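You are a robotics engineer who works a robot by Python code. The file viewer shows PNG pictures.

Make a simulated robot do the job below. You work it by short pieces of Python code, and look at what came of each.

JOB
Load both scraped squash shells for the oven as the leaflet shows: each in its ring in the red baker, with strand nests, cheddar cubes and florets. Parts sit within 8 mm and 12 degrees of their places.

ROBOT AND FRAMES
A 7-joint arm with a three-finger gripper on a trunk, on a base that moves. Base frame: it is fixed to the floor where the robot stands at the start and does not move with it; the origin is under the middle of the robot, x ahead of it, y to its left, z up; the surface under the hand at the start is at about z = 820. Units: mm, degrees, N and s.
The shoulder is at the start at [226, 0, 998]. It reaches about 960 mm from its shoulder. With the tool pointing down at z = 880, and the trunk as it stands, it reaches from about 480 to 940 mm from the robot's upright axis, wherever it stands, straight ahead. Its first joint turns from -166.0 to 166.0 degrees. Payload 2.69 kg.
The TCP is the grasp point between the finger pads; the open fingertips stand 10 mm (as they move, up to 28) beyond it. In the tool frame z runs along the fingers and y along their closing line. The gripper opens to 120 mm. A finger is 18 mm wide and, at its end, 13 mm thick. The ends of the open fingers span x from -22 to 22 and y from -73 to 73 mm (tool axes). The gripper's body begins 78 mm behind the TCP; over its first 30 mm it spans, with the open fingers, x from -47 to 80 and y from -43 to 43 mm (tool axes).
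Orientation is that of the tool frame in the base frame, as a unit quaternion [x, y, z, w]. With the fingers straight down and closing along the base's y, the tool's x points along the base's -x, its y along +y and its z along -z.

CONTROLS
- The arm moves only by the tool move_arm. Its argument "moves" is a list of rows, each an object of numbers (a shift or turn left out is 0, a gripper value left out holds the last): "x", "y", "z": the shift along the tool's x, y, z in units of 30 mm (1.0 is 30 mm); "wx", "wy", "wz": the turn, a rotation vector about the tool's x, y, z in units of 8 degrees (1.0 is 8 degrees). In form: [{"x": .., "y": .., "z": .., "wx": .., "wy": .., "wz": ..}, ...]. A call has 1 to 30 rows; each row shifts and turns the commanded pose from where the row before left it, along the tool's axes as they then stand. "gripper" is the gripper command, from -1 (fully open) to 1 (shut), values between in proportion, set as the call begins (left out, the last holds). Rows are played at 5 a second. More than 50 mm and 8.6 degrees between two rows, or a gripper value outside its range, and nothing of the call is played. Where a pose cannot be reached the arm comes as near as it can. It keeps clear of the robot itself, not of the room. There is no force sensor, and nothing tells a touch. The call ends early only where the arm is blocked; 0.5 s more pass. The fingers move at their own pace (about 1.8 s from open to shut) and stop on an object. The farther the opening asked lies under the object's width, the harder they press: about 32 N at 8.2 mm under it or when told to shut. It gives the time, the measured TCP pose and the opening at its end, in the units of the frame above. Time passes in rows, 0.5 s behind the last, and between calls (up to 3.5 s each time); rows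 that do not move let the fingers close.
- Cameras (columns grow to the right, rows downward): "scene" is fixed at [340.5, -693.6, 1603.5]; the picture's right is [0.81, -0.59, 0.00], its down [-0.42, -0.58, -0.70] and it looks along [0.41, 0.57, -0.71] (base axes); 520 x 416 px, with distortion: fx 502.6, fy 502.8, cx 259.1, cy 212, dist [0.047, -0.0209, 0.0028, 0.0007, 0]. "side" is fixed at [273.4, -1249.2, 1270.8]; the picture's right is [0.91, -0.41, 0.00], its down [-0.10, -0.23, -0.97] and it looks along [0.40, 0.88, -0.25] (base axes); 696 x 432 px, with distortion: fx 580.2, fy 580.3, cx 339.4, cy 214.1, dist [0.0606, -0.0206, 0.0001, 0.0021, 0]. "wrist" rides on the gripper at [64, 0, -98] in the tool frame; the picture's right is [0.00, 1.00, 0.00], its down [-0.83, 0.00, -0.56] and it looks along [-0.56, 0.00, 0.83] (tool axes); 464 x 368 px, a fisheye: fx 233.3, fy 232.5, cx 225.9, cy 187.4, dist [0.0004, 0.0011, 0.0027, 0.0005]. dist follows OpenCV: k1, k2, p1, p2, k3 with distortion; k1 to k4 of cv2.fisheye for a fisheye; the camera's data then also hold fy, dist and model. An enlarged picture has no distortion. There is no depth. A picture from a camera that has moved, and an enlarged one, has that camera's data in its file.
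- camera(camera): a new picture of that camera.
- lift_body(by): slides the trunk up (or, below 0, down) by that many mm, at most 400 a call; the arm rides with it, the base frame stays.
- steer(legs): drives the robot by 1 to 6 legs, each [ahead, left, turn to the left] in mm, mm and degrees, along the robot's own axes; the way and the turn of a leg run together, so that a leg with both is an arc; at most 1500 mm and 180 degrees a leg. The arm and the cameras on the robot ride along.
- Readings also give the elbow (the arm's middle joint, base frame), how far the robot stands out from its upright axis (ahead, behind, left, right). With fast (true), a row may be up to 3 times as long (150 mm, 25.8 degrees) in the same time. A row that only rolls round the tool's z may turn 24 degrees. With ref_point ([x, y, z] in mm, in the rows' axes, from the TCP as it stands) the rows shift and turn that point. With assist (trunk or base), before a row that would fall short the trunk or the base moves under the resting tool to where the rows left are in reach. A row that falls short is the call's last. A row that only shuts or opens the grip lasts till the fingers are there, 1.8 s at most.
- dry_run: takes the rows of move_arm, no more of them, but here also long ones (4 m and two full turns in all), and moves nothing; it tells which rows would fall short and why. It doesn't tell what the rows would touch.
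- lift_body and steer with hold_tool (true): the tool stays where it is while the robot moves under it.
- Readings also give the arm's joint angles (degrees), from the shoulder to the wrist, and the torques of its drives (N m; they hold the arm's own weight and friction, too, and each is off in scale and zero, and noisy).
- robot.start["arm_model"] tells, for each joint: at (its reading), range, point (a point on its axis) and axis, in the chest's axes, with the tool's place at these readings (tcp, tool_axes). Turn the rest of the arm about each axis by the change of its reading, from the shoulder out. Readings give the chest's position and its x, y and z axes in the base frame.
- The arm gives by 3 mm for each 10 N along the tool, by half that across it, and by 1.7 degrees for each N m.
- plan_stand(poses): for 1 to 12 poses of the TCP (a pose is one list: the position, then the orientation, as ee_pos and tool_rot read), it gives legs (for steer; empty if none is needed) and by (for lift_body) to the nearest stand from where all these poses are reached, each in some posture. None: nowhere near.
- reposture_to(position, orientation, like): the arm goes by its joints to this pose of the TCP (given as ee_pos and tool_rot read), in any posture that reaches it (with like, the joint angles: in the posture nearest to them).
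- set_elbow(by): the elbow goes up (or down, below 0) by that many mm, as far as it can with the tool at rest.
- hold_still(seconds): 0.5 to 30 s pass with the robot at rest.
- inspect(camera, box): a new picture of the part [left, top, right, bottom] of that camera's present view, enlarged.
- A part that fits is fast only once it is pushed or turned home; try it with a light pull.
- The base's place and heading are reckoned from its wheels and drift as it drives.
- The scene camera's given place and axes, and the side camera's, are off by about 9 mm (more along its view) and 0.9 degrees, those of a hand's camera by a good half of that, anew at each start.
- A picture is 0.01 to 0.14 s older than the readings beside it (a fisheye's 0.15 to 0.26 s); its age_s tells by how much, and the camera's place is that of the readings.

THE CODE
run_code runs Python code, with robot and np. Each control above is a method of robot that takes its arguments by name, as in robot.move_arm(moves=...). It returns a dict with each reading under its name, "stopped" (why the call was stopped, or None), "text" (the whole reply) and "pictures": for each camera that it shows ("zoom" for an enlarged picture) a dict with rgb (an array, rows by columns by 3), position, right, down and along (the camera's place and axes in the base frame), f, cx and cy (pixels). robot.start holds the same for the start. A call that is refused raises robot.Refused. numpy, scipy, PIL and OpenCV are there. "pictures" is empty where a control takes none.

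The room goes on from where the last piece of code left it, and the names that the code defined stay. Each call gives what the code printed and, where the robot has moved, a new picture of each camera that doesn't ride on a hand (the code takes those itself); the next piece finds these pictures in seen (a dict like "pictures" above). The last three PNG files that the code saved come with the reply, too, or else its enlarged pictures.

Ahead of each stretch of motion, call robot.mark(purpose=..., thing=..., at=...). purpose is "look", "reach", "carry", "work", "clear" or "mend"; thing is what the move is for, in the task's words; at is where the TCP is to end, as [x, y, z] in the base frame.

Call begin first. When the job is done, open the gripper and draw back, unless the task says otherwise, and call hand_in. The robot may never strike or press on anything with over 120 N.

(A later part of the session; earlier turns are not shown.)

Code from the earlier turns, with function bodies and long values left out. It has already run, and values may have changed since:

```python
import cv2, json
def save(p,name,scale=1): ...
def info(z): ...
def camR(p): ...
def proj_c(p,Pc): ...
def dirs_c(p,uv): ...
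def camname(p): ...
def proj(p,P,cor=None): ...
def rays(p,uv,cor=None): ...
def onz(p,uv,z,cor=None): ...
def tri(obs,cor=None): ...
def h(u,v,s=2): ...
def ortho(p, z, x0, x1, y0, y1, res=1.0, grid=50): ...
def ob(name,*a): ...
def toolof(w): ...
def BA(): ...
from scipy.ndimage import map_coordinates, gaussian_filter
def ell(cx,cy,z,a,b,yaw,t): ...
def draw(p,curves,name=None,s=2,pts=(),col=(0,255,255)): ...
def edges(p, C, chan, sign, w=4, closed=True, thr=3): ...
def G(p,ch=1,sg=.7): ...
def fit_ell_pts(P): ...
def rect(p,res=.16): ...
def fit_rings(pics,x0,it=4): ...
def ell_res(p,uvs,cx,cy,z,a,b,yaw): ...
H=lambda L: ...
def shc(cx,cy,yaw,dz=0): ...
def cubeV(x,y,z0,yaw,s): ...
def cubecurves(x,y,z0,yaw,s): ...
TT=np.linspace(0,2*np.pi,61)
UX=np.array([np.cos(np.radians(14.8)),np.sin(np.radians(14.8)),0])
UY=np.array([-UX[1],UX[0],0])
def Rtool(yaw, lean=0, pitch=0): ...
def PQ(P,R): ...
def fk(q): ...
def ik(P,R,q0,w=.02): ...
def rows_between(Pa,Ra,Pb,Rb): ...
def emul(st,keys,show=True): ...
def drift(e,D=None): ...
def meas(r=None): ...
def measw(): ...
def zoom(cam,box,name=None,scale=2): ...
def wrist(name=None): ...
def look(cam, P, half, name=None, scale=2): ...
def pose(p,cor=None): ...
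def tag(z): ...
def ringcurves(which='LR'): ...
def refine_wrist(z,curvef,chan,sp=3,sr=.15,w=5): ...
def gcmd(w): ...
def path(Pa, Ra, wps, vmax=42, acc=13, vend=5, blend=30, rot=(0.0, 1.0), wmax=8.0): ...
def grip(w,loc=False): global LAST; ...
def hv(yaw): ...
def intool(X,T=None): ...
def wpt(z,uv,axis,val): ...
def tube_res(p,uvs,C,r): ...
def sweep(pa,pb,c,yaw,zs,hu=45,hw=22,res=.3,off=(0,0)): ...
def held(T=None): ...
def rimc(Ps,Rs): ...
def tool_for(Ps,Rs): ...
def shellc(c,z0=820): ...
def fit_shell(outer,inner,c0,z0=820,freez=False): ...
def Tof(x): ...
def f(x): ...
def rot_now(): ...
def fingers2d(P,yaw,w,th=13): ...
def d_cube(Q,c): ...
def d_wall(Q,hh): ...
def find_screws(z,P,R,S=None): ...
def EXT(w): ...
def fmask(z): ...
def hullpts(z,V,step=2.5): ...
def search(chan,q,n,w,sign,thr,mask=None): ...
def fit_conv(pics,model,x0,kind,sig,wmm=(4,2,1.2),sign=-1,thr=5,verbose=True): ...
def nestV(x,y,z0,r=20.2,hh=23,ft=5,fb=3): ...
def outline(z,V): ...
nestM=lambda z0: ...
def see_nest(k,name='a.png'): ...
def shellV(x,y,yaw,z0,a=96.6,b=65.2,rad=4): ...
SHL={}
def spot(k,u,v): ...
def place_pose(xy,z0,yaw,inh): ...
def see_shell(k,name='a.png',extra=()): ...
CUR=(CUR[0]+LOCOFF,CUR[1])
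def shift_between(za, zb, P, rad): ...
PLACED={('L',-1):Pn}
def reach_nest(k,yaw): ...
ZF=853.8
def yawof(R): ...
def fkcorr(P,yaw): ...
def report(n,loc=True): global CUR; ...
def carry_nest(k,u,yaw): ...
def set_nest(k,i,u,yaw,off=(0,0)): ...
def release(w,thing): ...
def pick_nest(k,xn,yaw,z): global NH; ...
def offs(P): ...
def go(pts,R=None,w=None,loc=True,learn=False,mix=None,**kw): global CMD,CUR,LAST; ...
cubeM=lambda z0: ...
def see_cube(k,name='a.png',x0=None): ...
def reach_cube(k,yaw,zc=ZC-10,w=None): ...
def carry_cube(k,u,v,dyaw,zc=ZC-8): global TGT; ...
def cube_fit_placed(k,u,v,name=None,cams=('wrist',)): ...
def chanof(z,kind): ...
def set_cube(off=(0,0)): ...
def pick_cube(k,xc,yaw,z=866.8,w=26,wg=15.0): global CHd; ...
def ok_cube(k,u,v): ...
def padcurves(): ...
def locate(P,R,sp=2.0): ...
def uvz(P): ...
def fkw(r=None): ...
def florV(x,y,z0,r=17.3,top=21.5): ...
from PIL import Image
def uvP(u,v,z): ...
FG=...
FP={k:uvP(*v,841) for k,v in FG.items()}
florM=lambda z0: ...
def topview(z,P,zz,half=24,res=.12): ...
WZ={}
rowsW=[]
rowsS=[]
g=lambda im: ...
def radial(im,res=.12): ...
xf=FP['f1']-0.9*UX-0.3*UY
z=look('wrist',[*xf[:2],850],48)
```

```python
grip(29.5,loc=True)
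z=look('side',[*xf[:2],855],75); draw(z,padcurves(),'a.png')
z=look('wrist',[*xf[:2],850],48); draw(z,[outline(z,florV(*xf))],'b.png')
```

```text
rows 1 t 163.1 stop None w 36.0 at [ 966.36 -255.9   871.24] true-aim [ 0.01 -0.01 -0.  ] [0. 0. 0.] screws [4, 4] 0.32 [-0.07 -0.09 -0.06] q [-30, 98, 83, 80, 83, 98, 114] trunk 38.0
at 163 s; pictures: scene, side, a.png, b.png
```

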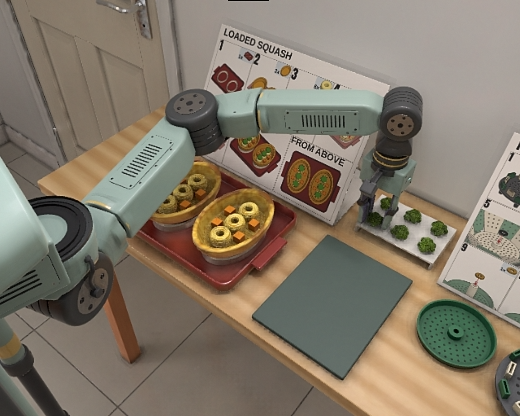

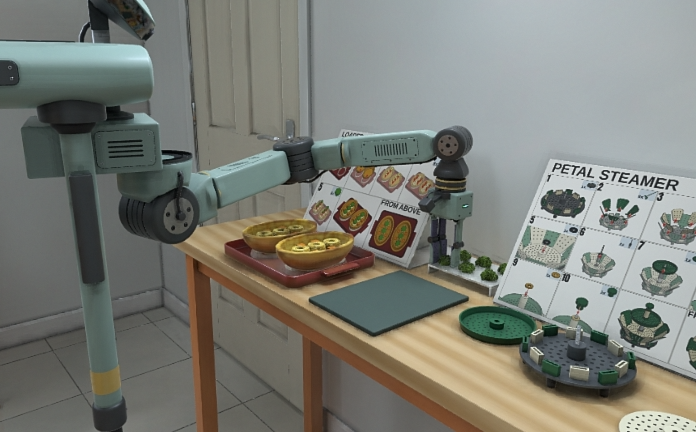

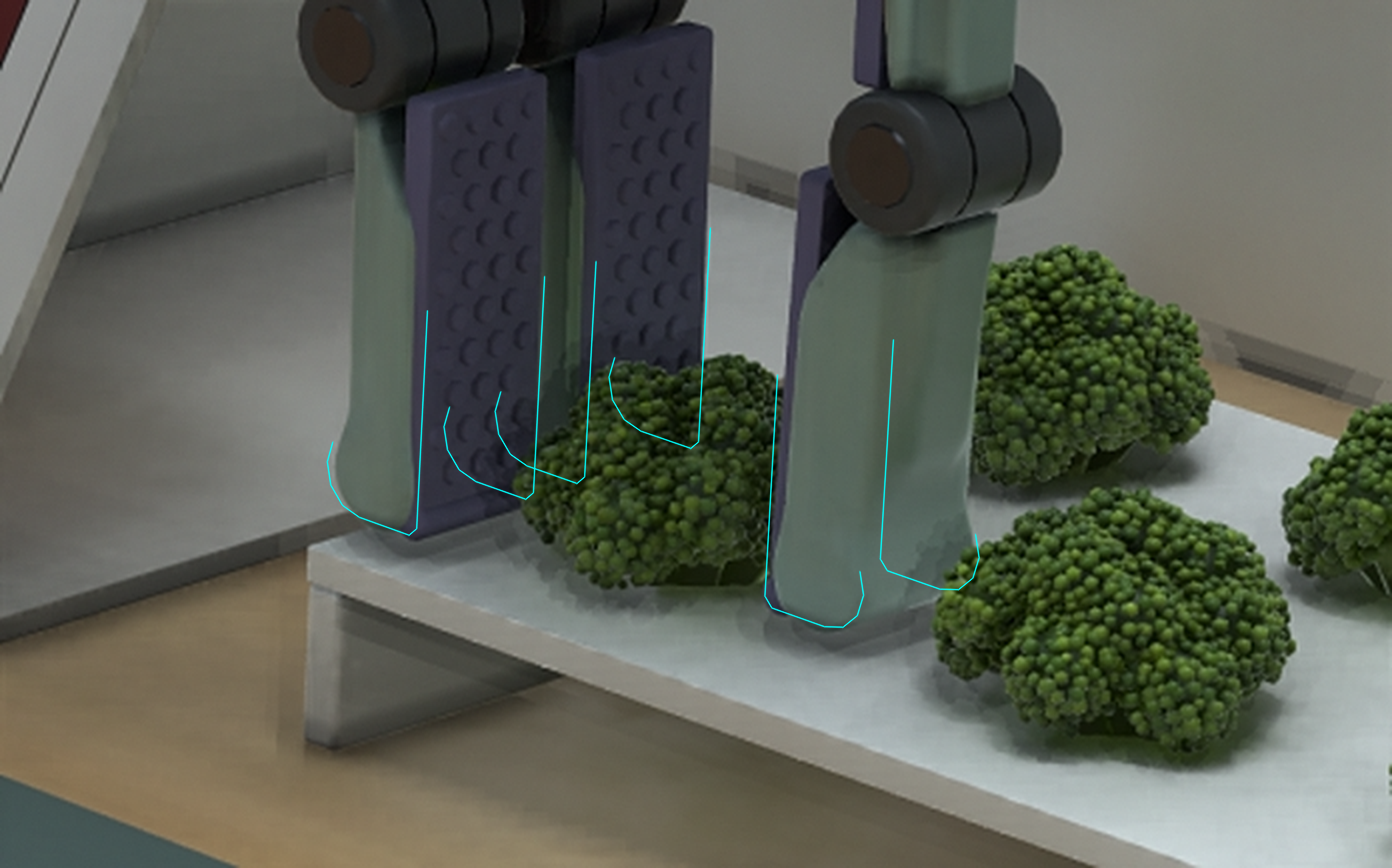

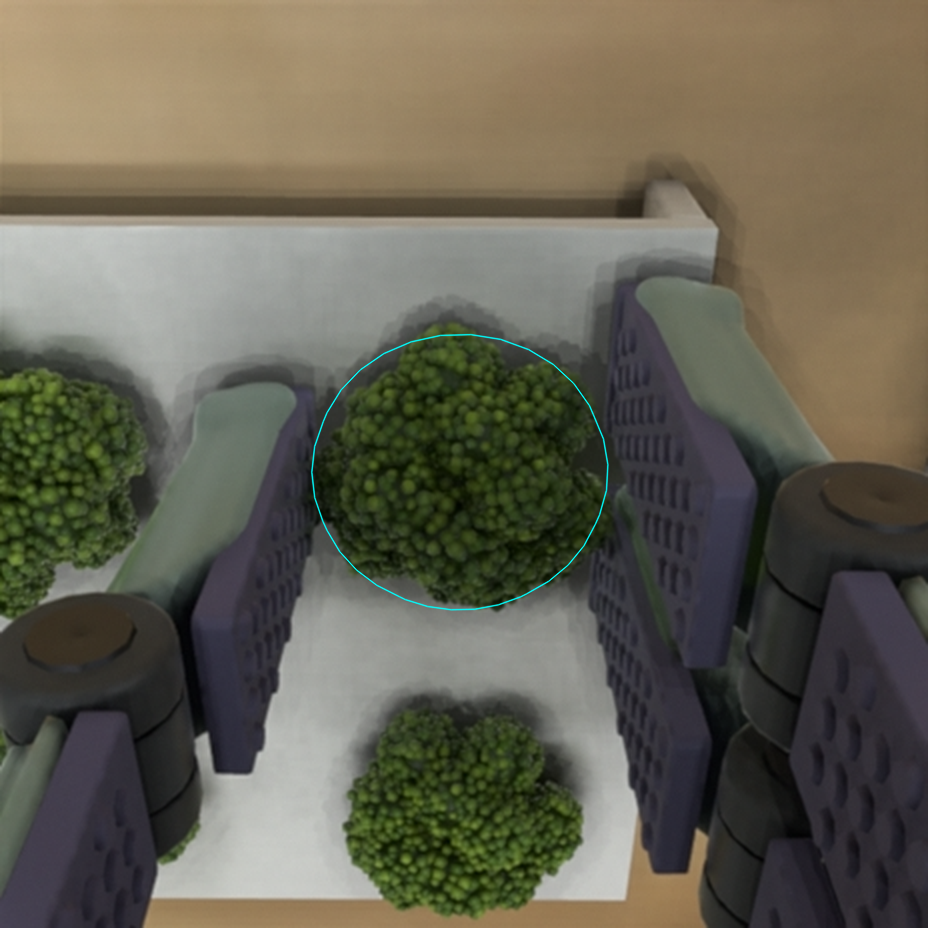

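```python
def wallclear(k,xy,yaw,w,ztip=878):
    c=SHL[k]; hh=882-ZF; W=ell(c[0],c[1],0,75.4+.358*hh,50.8+.253*hh,c[2],np.linspace(0,2*np.pi,720))[:,:2]; R=Rtool(yaw)
    pts=np.array([[x,sg*(w/2+13),0] for x,sg in ((-9,-1),(9,-1),(22,1),(-22,1))])@R.T; pts=pts[:,:2]+xy[:2]
    return [round(float(cv2.pointPolygonTest(W.astype(np.float32),(float(p[0]),float(p[1])),True)),1) for p in pts]
for k in 'LR':
    for i in (-1,1):
        print(k,i,[(d,min(wallclear(k,PLACED[(k,i)],SHL[k][2]+i*d,42))) for d in (0,8,15,22,30)])
FH=intool(xf); print('crown base in tool',FH); WG=look('wrist',[*xf[:2],850],48)
ZN=877.0
Pp,Rp=place_pose(PLACED[('L',1)],ZN,28,FH); print(Pp)
robot.mark(purpose='carry',thing='floret onto the far nest of the left squash shell',at=Pp.round(0).tolist())
go([[*CUR[0][:2],950],uvP(780,-440,958),[*Pp[:2],958],Pp+[0,0,30]],Rp,blend=[42,70,18],rot=(.25,.9))
Fh=CUR[0]+CUR[1]@FH
zd=look('side',Fh-[0,0,15],75); draw(zd,[outline(zd,florV(*Fh)),np.array([Fh,Fh-[0,0,20]]),ell(*PLACED[('L',1)][:2],ZN,7.25,7.25,0,TT)],'a.png')
zs=look('scene',Fh-[0,0,15],75); draw(zs,[outline(zs,florV(*Fh)),np.array([Fh,Fh-[0,0,20]]),ell(*PLACED[('L',1)][:2],ZN,7.25,7.25,0,TT)],'b.png')
z=look('wrist',Fh+[0,0,0],55); draw(z,[outline(z,florV(*Fh)),ell(*PLACED[('L',1)][:2],ZN,7.25,7.25,0,TT),outline(z,nestM(ZF)([*PLACED[('L',1)][:2],0]))],'c.png')
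```

```text
L -1 [(0, 2.0), (8, 2.8), (15, 3.9), (22, 5.2), (30, 7.1)]
L 1 [(0, 3.1), (8, 4.0), (15, 5.0), (22, 6.3), (30, 7.8)]
R -1 [(0, 4.0), (8, 4.9), (15, 6.0), (22, 7.3), (30, 6.9)]
R 1 [(0, 2.2), (8, 3.2), (15, 4.3), (22, 5.7), (30, 6.9)]
crown base in tool [ 0.18 -0.14 30.24]
[726.17  40.48 907.24]
rows 15 t 166.5 stop None w 36.0 at [727.32  41.23 938.19] true-aim [1.15 0.75 0.95] [-0.   0.1 -0.1] screws [4, 4] 0.23 [ 0.53  0.22 -0.53] q [-92, 104, 69, 119, 68, 101, 121] trunk 38.0
at 167 s; pictures: scene, side, a.png, b.png, c.png
```

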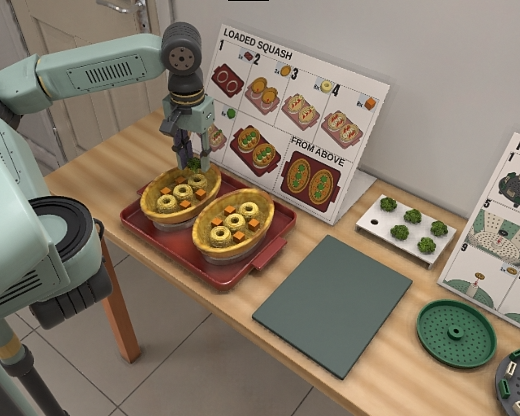

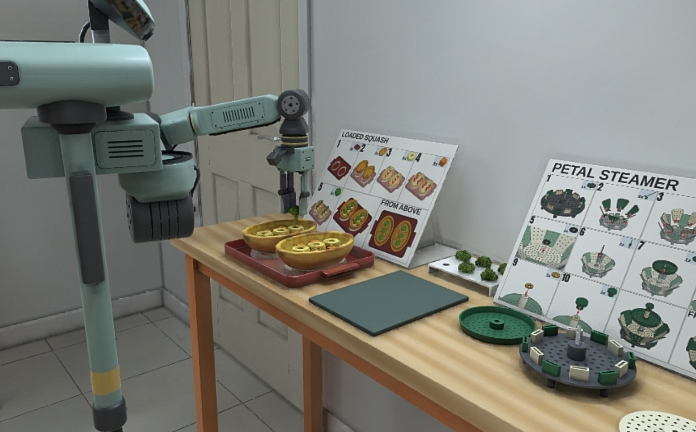

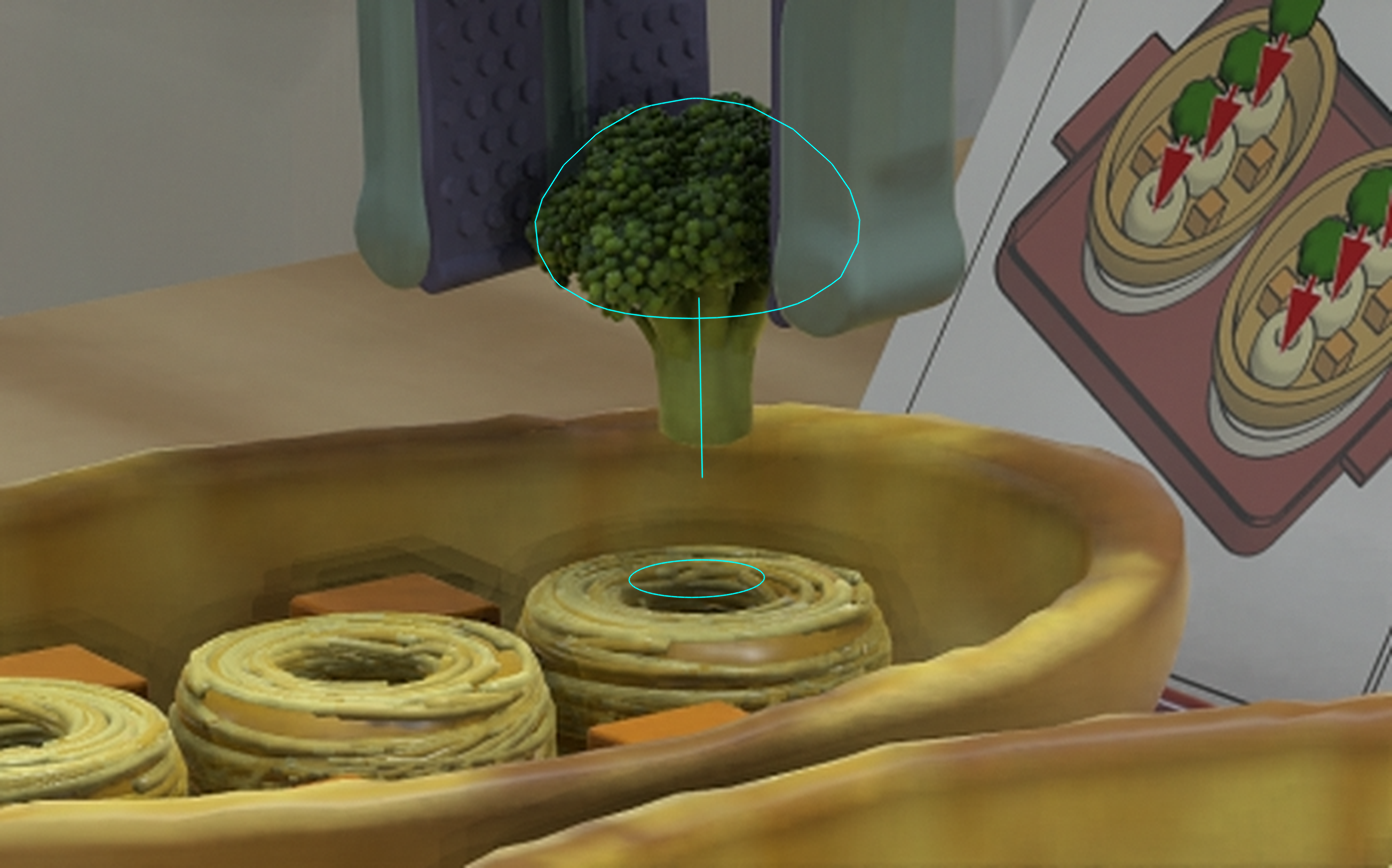

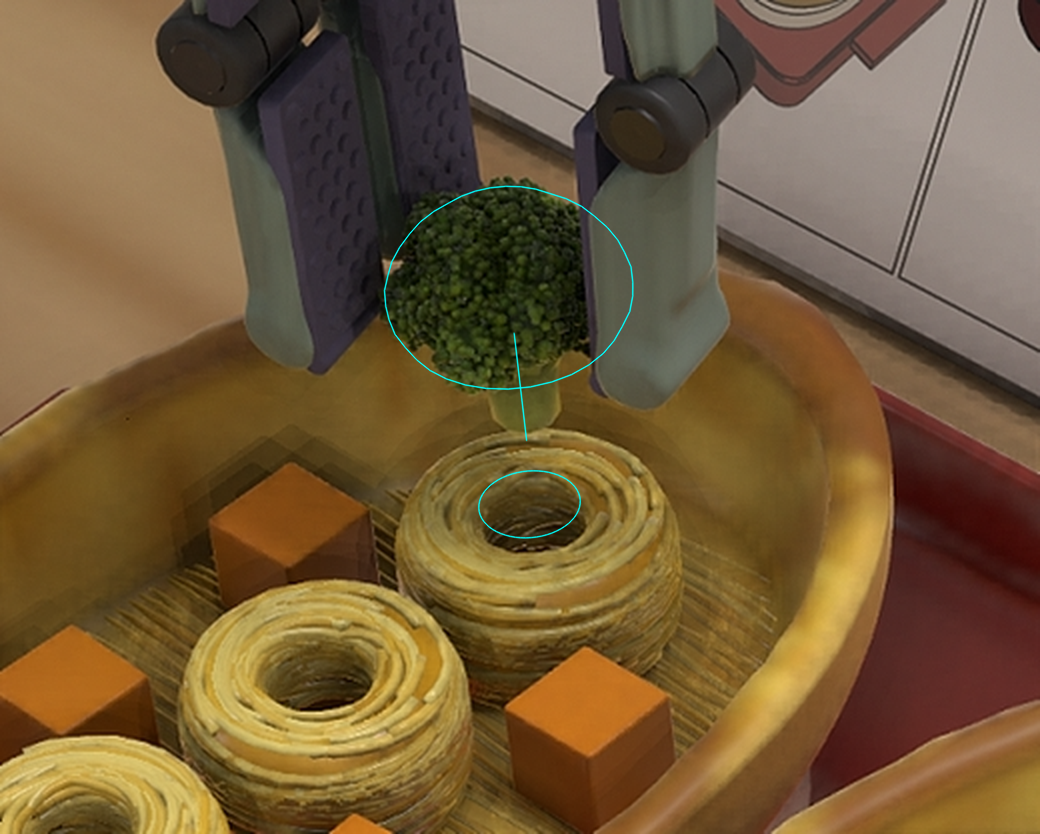

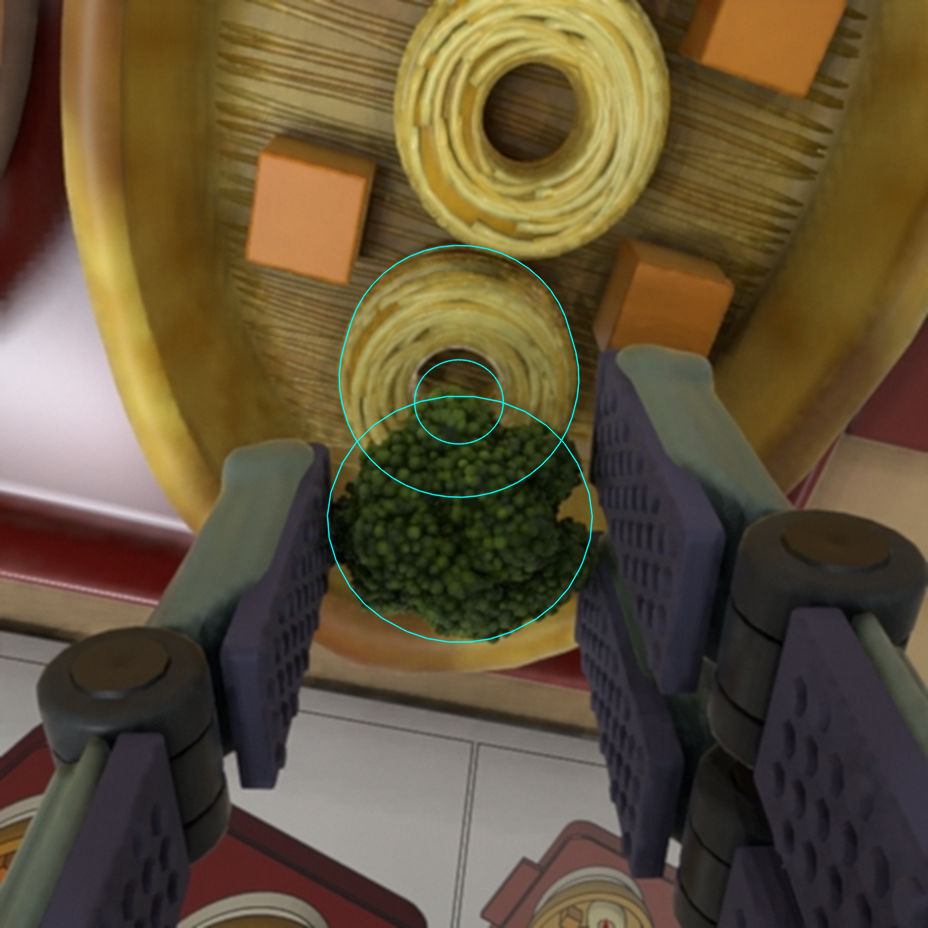

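```python
zs=look('scene',FP['f1'],75); draw(zs,[ell(*FP['f1'],r_,r_,0,TT) for r_ in (7.25,10)],'a.png',s=3)
zd=look('side',FP['f1'],75); draw(zd,[ell(*FP['f1'],r_,r_,0,TT) for r_ in (7.25,10)],'b.png')
zl=zoom('side',[330,195,385,235],'c.png')
```

```text
at 167 s; pictures: a.png, b.png, c.png
```

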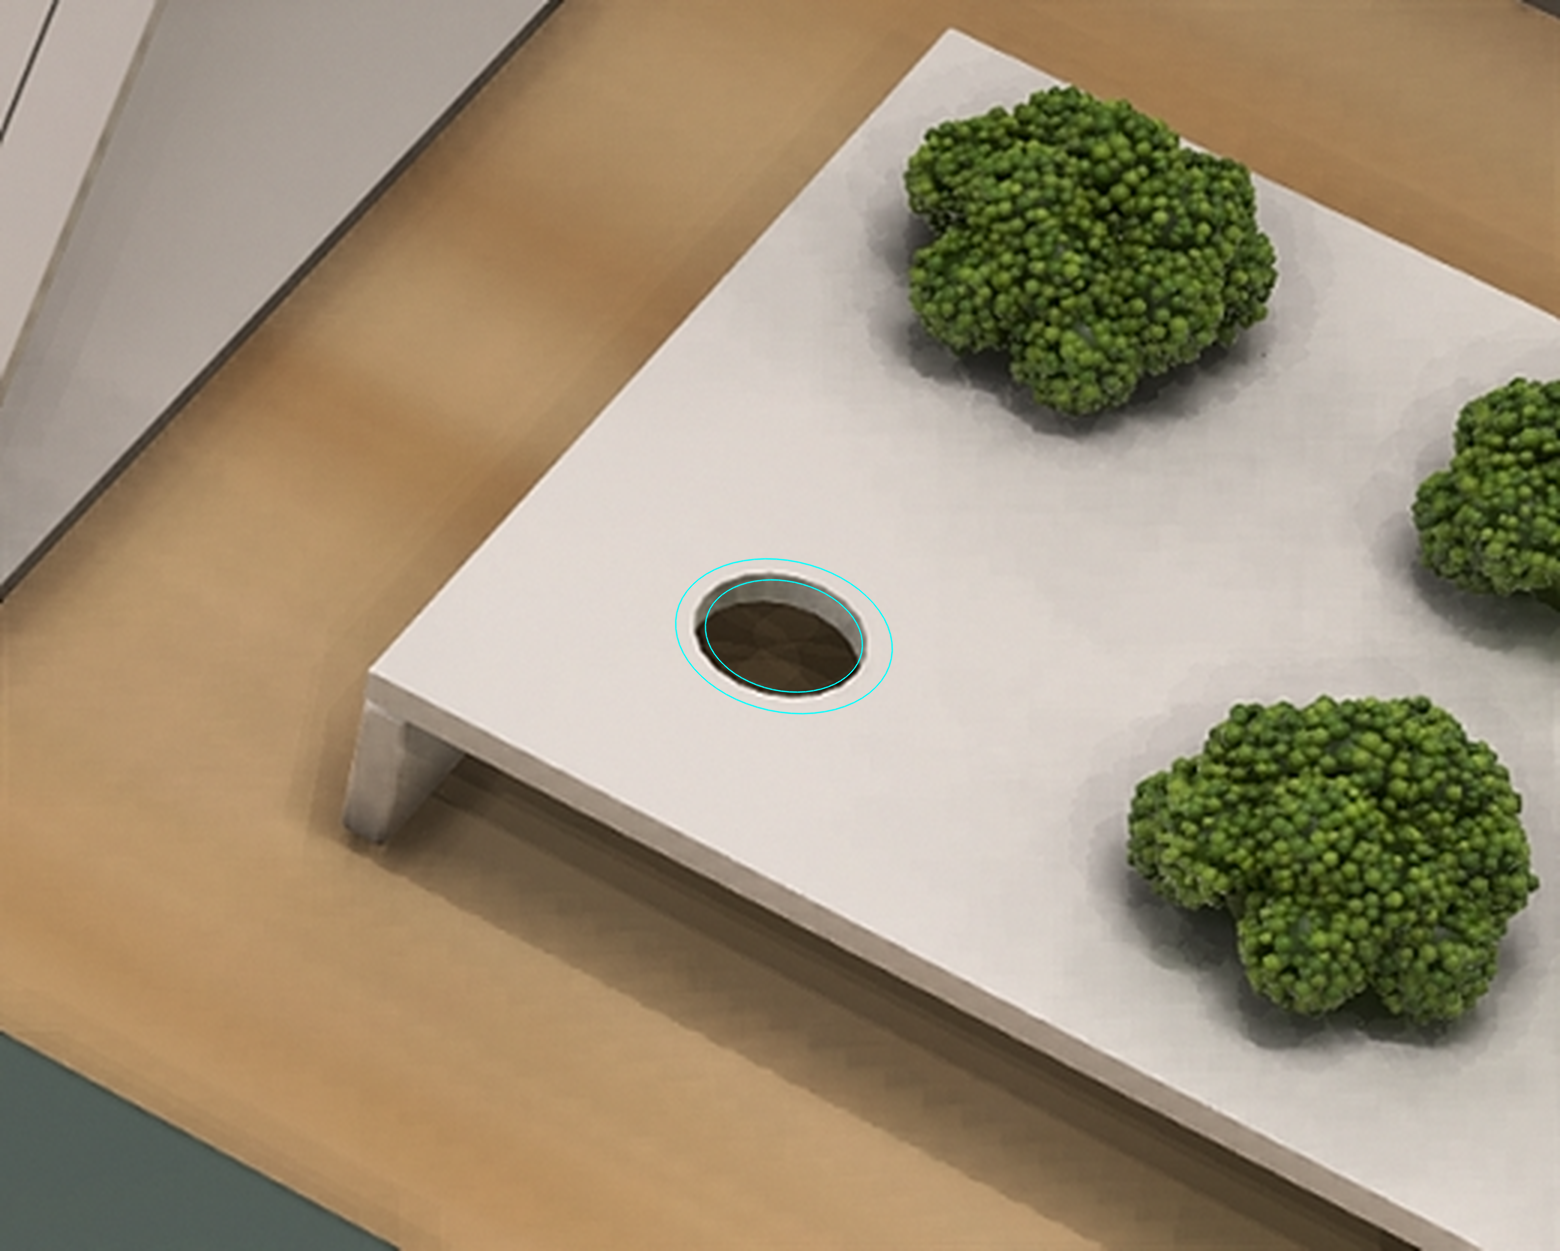

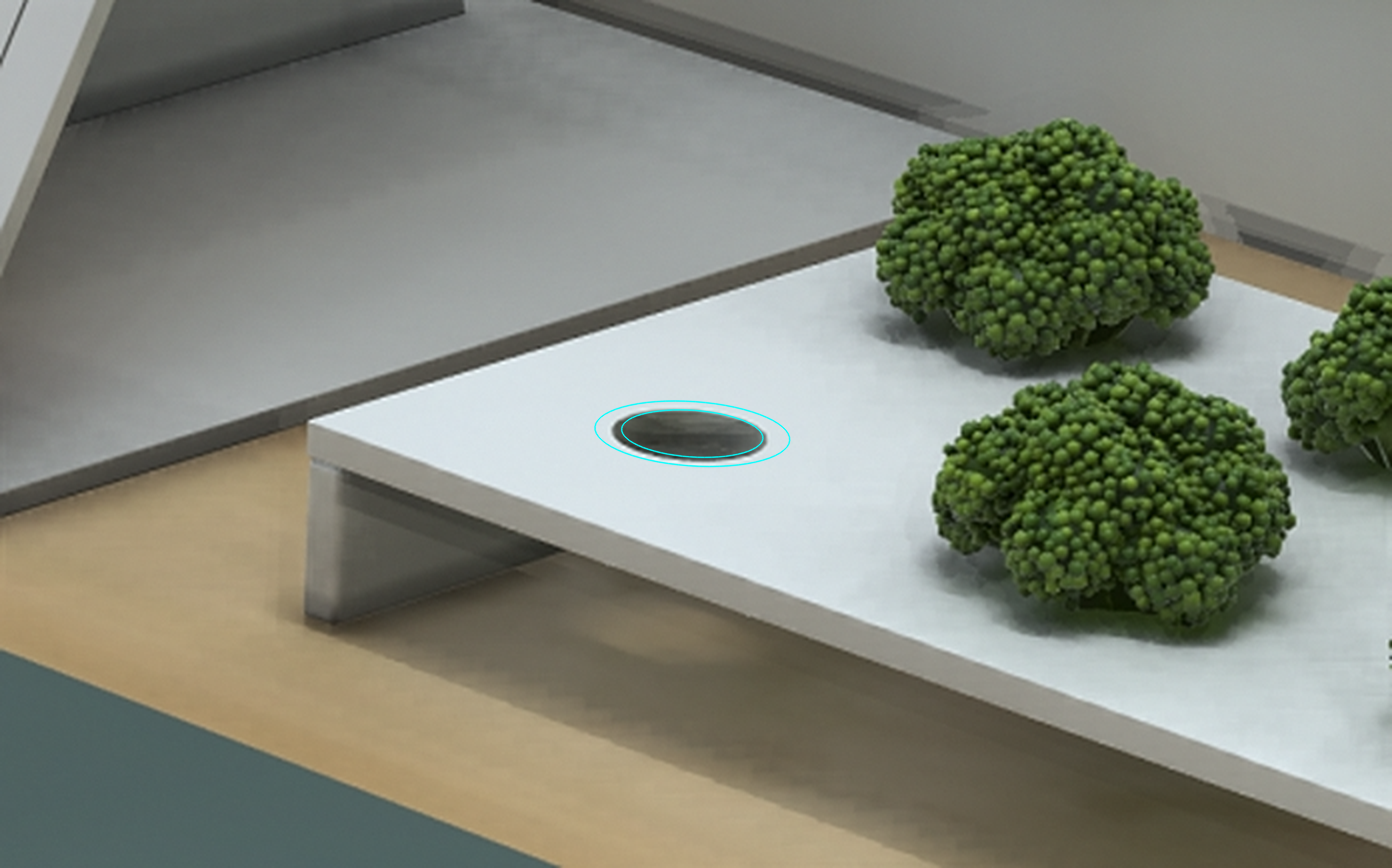

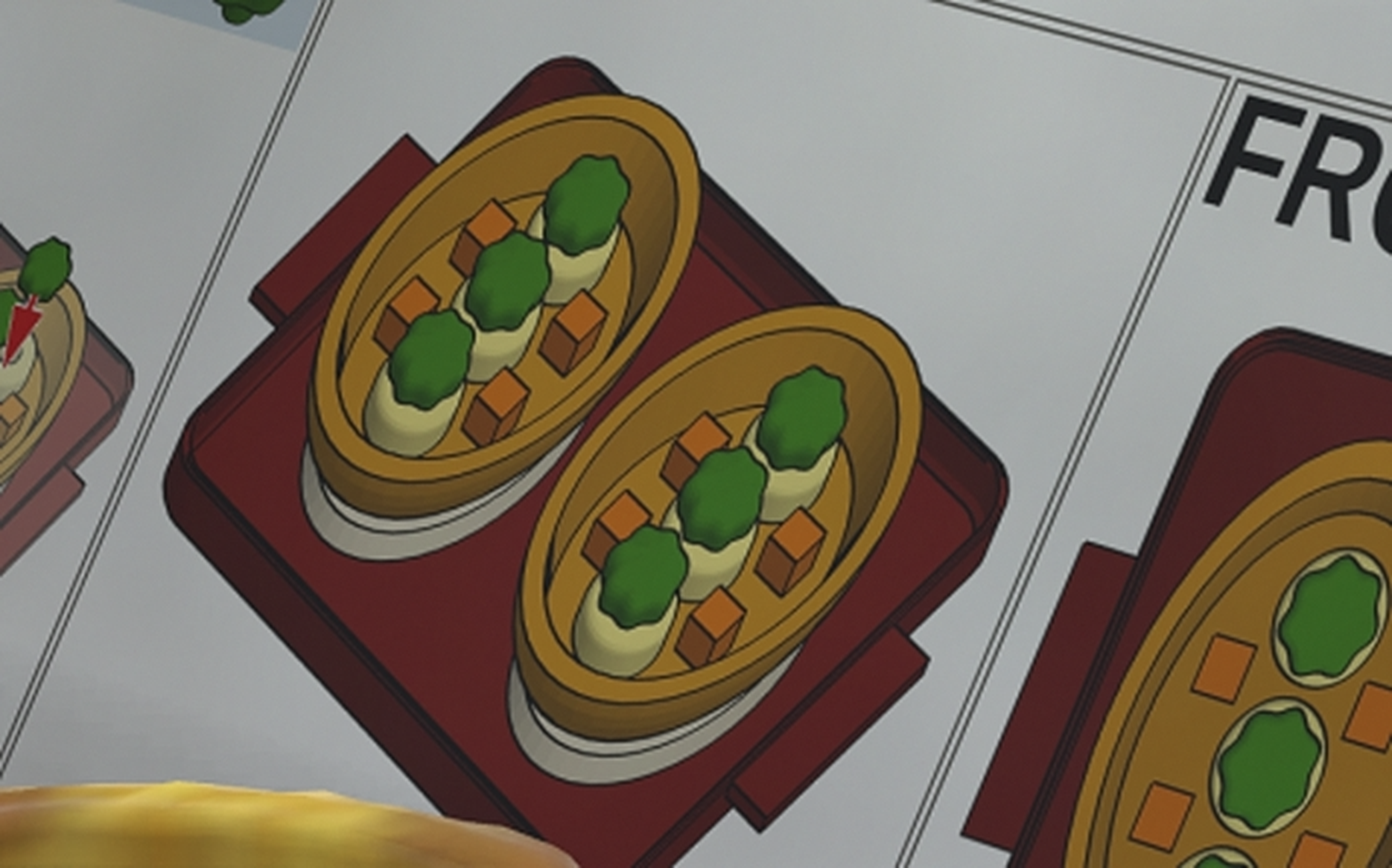

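```python
ZN=876.4
def show_floret(k,i,Fh,names=('a.png','b.png','c.png')):
    N=PLACED[(k,i)]
    for cam,nm,hf in zip(('side','scene','wrist'),names,(75,75,55)):
        if nm is None: continue
        z=look(cam,Fh-[0,0,8 if cam!='wrist' else 0],hf); draw(z,[outline(z,florV(*Fh)),np.array([Fh,Fh-[0,0,15]]),ell(*Fh[:2],Fh[2]-15,5,5,0,TT),outline(z,nestM(ZF)([*N[:2],0]))],nm)
Pp,Rp=place_pose(PLACED[('L',1)][:2]+[0.1,-0.3],ZN,28,FH)
go([Pp+[0,0,14],Pp],Rp,acc=6,vend=2,blend=[8],learn=True) if False else go([Pp],Rp,acc=6,vend=2,learn=True)
Fh=CUR[0]+CUR[1]@FH; print(Fh); show_floret('L',1,Fh)
```

```text
rows 5 t 167.9 stop None w 36.0 at [726.76  40.27 906.24] true-aim [ 0.49  0.1  -0.4 ] [-0.   0.1 -0.1] screws [4, 4] 0.27 [ 0.5   0.4  -0.73] q [-92, 101, 72, 121, 71, 99, 120] trunk 38.0
[726.63  40.05 876.  ]
at 168 s; pictures: scene, side, a.png, b.png, c.png
```

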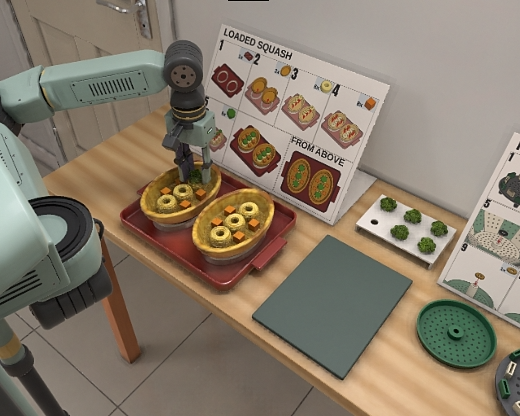

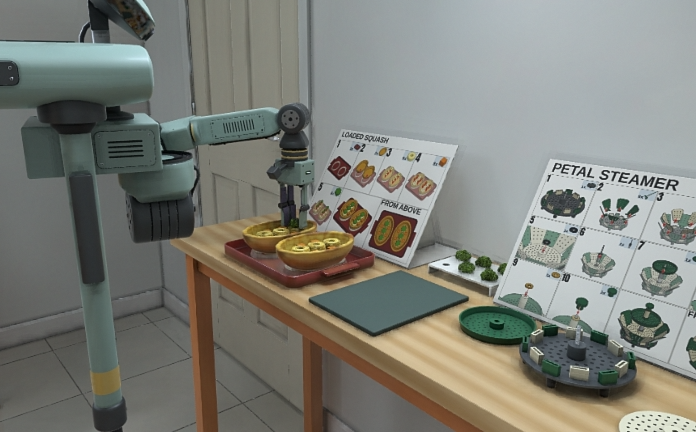

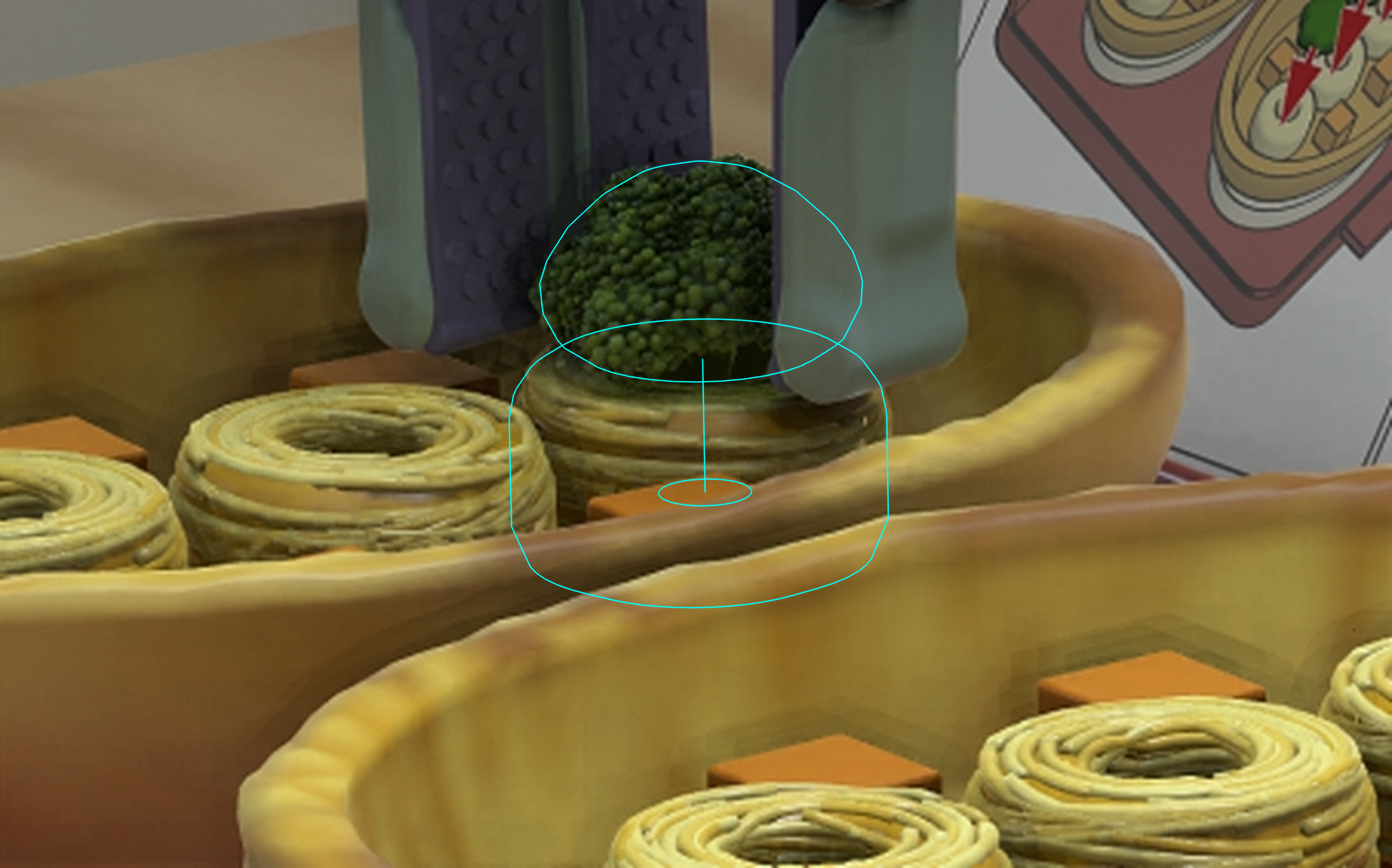

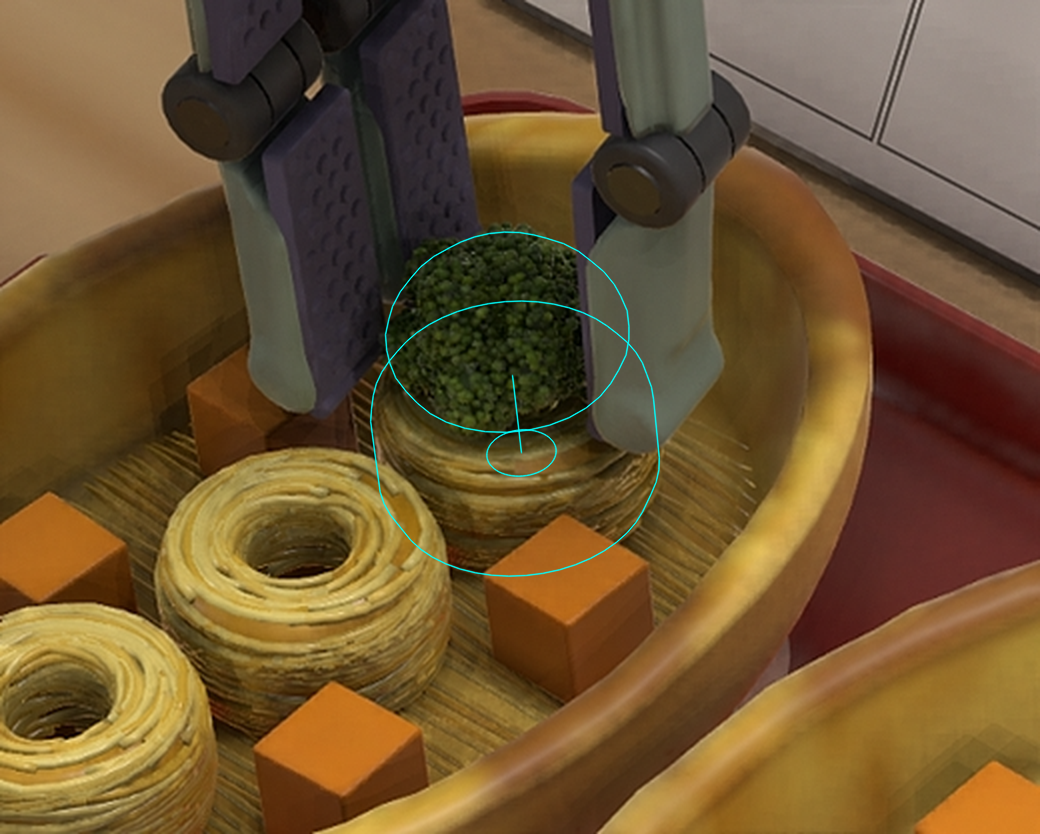

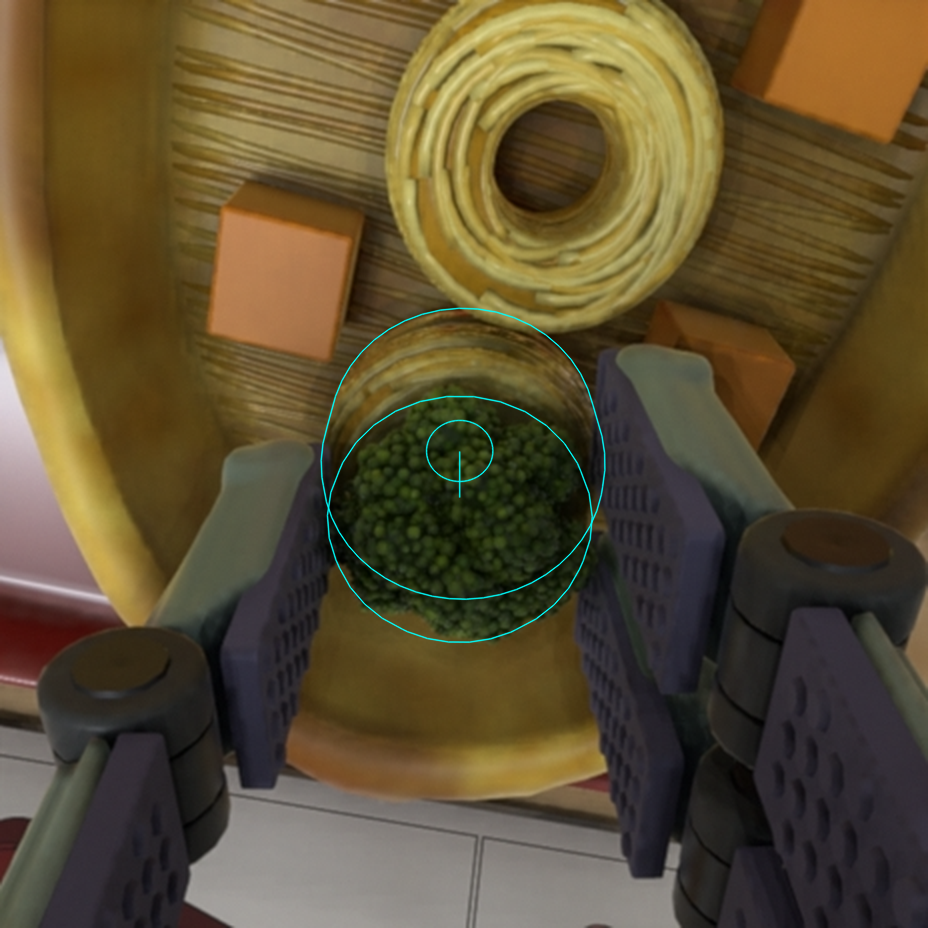

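```python
FDONE={('L',1):Fh.copy()}
release(42.5,'floret'); show_floret('L',1,Fh)
```

```text
rows 1 t 168.5 stop None w 42.1 at [726.85  40.3  906.22] true-aim [ 0.09  0.03 -0.02] [ 0.  0. -0.] screws [4, 4] 0.28 [ 0.45  0.32 -0.55] q [-92, 101, 72, 121, 71, 99, 120] trunk 38.0
at 169 s; pictures: scene, side, a.png, b.png, c.png
```

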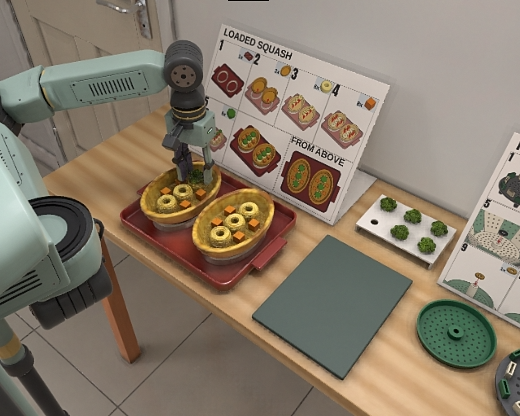

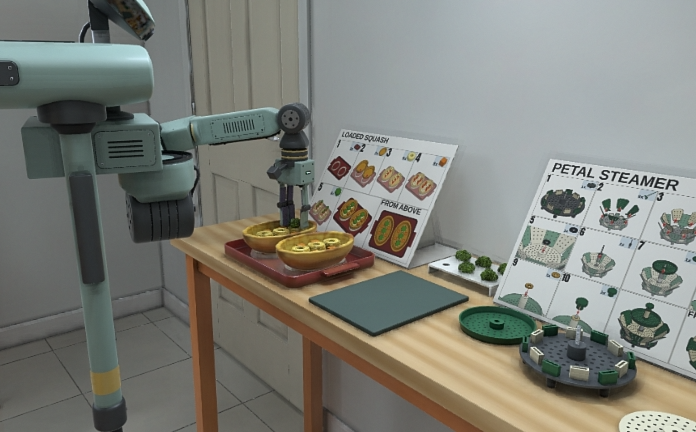

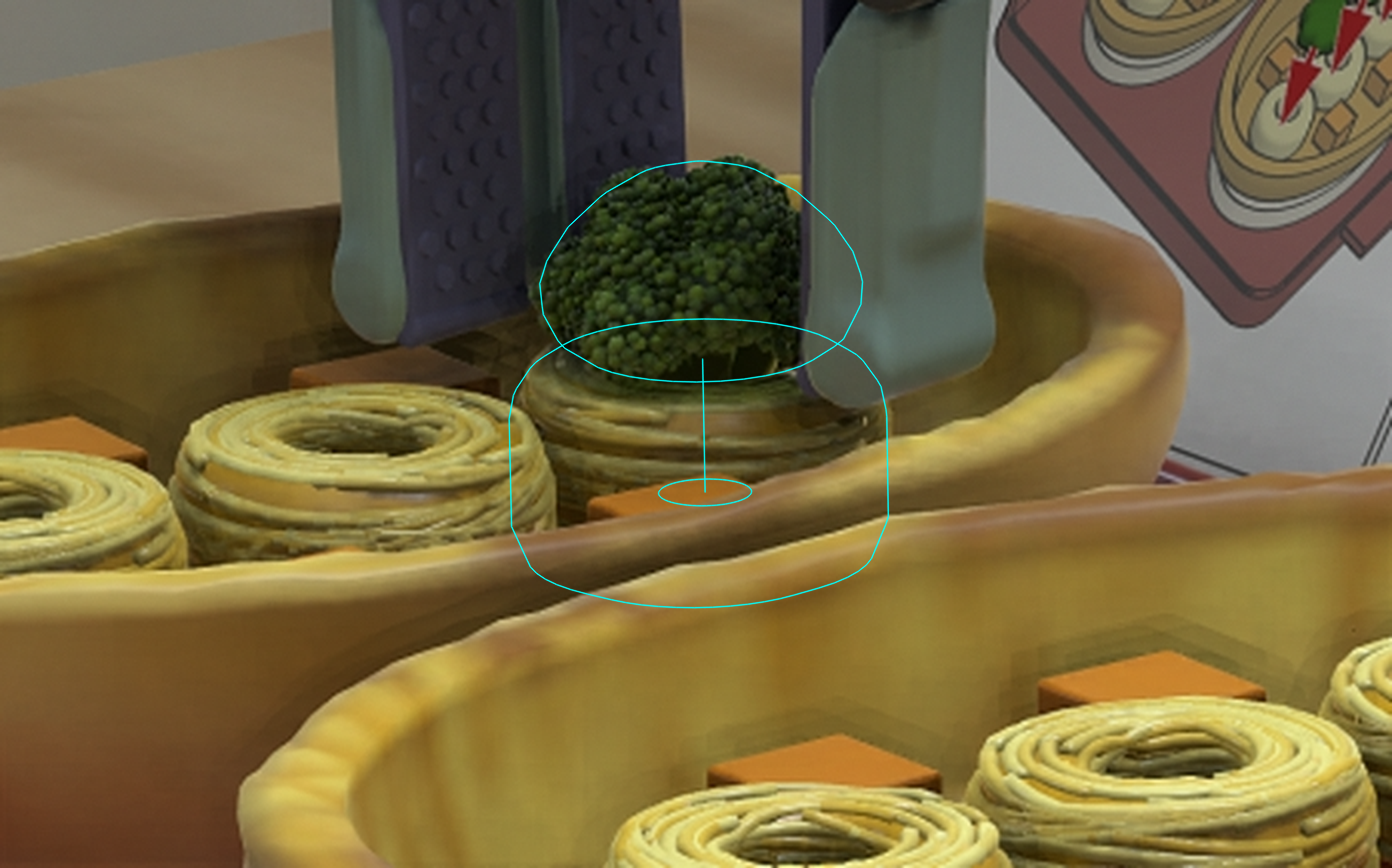

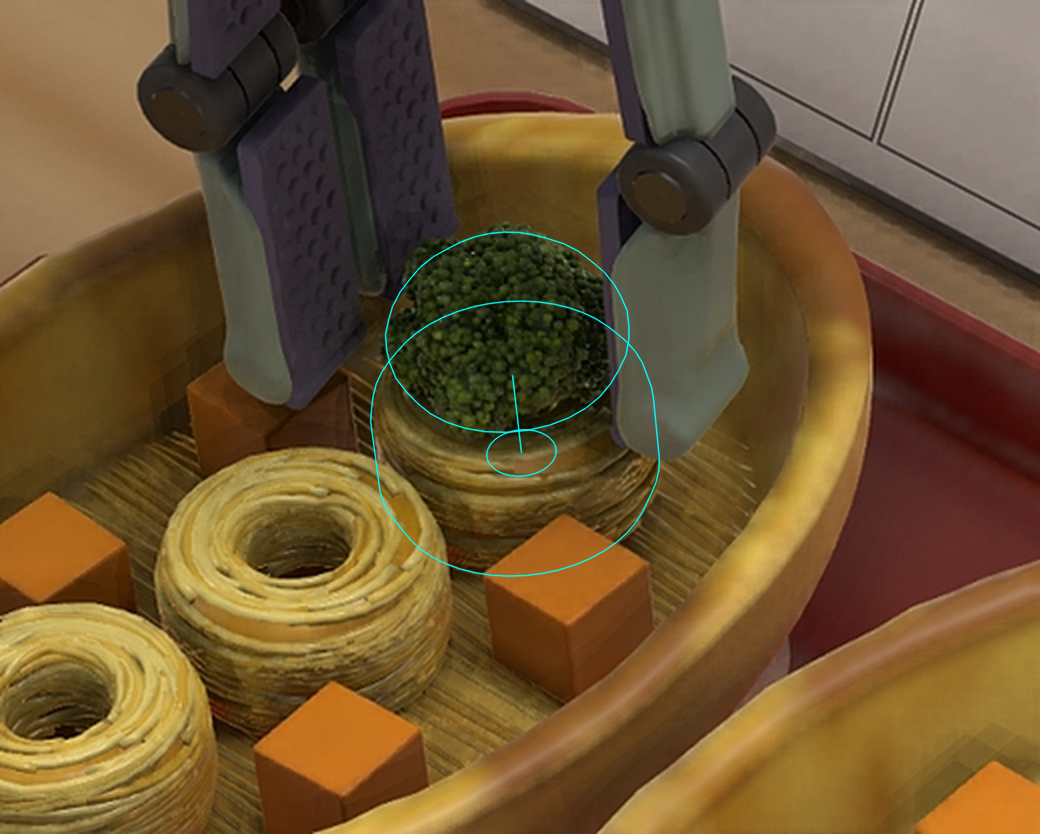

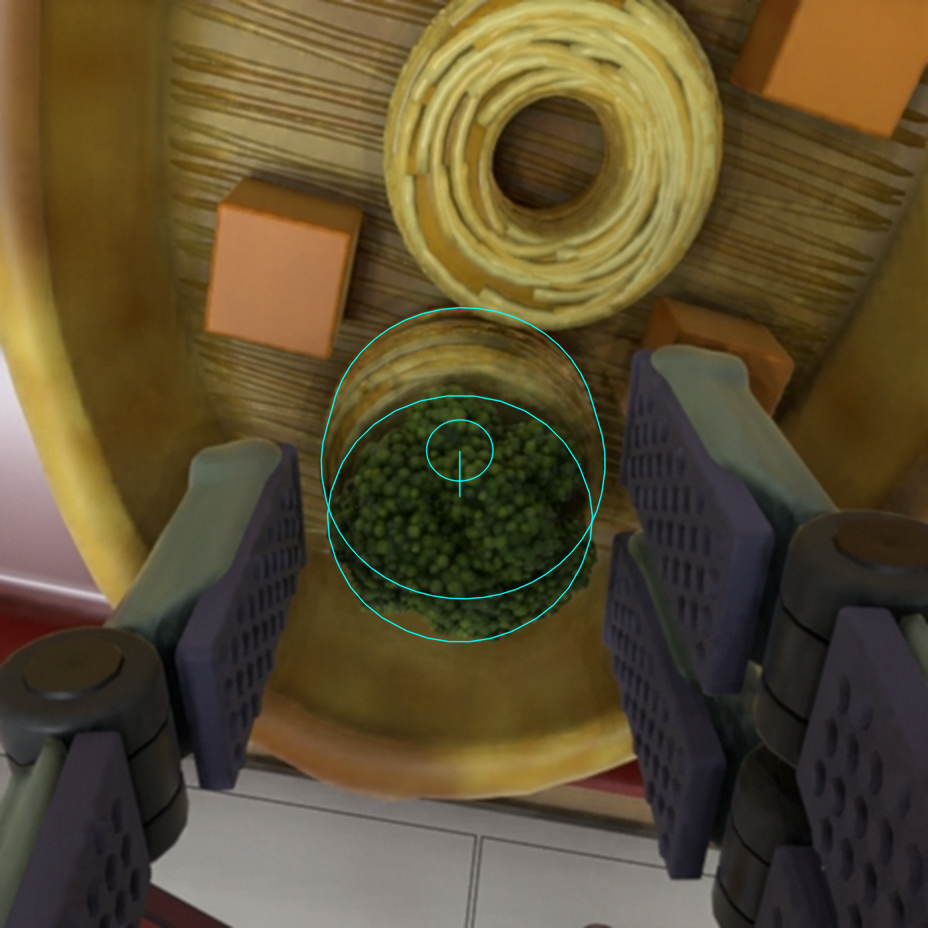

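```python
for k in FP: FP[k]=FP[k]-0.6*UX-0.1*UY
def reach_floret(f,lean=0,via=None):
    R=Rtool(15,lean); Pg=FP[f]-R[:,2]*(30.2+lean*.4)
    robot.mark(purpose='reach',thing='floret',at=Pg.round(0).tolist())
    u,v=FG[f]; via=via or (790,max(v+25,-560) if v<-500 else -465)
    go([[*CUR[0][:2],950],uvP(*via,948),Pg-R[:,2]*66,Pg-R[:,2]*27],R,blend=[20,70,30],rot=(.12,.7))
    z=look('wrist',[*FP[f][:2],850],48); x=fit_conv([z],florM(841),[*FP[f][:2],0],'green',[3,3,1]); print('  seen off by (u,v)',uvz(x[:2]-FP[f][:2])[:2])
    draw(z,[outline(z,florV(*FP[f])),np.array([uvP(842,-633,841),uvP(842,-466,841),uvP(953,-466,841),uvP(953,-633,841),uvP(842,-633,841)]),ell(*FP['f1'],7.85,7.85,0,TT)],'a.png')
    return Pg,R
Pg,Rg=reach_floret('f2')
WF2=wrist()
edge=np.array([uvP(818+148*t,-656.4,820+264*t) for t in np.linspace(0,1,30)])
draw(WF2,[edge],'b.png')
```

```text
rows 16 t 172.1 stop None w 42.1 at [ 979.17 -309.8   899.02] true-aim [-1.45 -0.22  0.82] [-0.1  0.1 -0.1] screws [0, 4] 0.24 [-0.35  0.09 -0.15] q [-22, 106, 91, 71, 74, 94, 115] trunk 38.0
  fit [ 979.72 -310.57   -0.39] n [121] med 0.48
  seen off by (u,v) [-1.12 -0.73]
at 172 s; pictures: scene, side, a.png, b.png
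```

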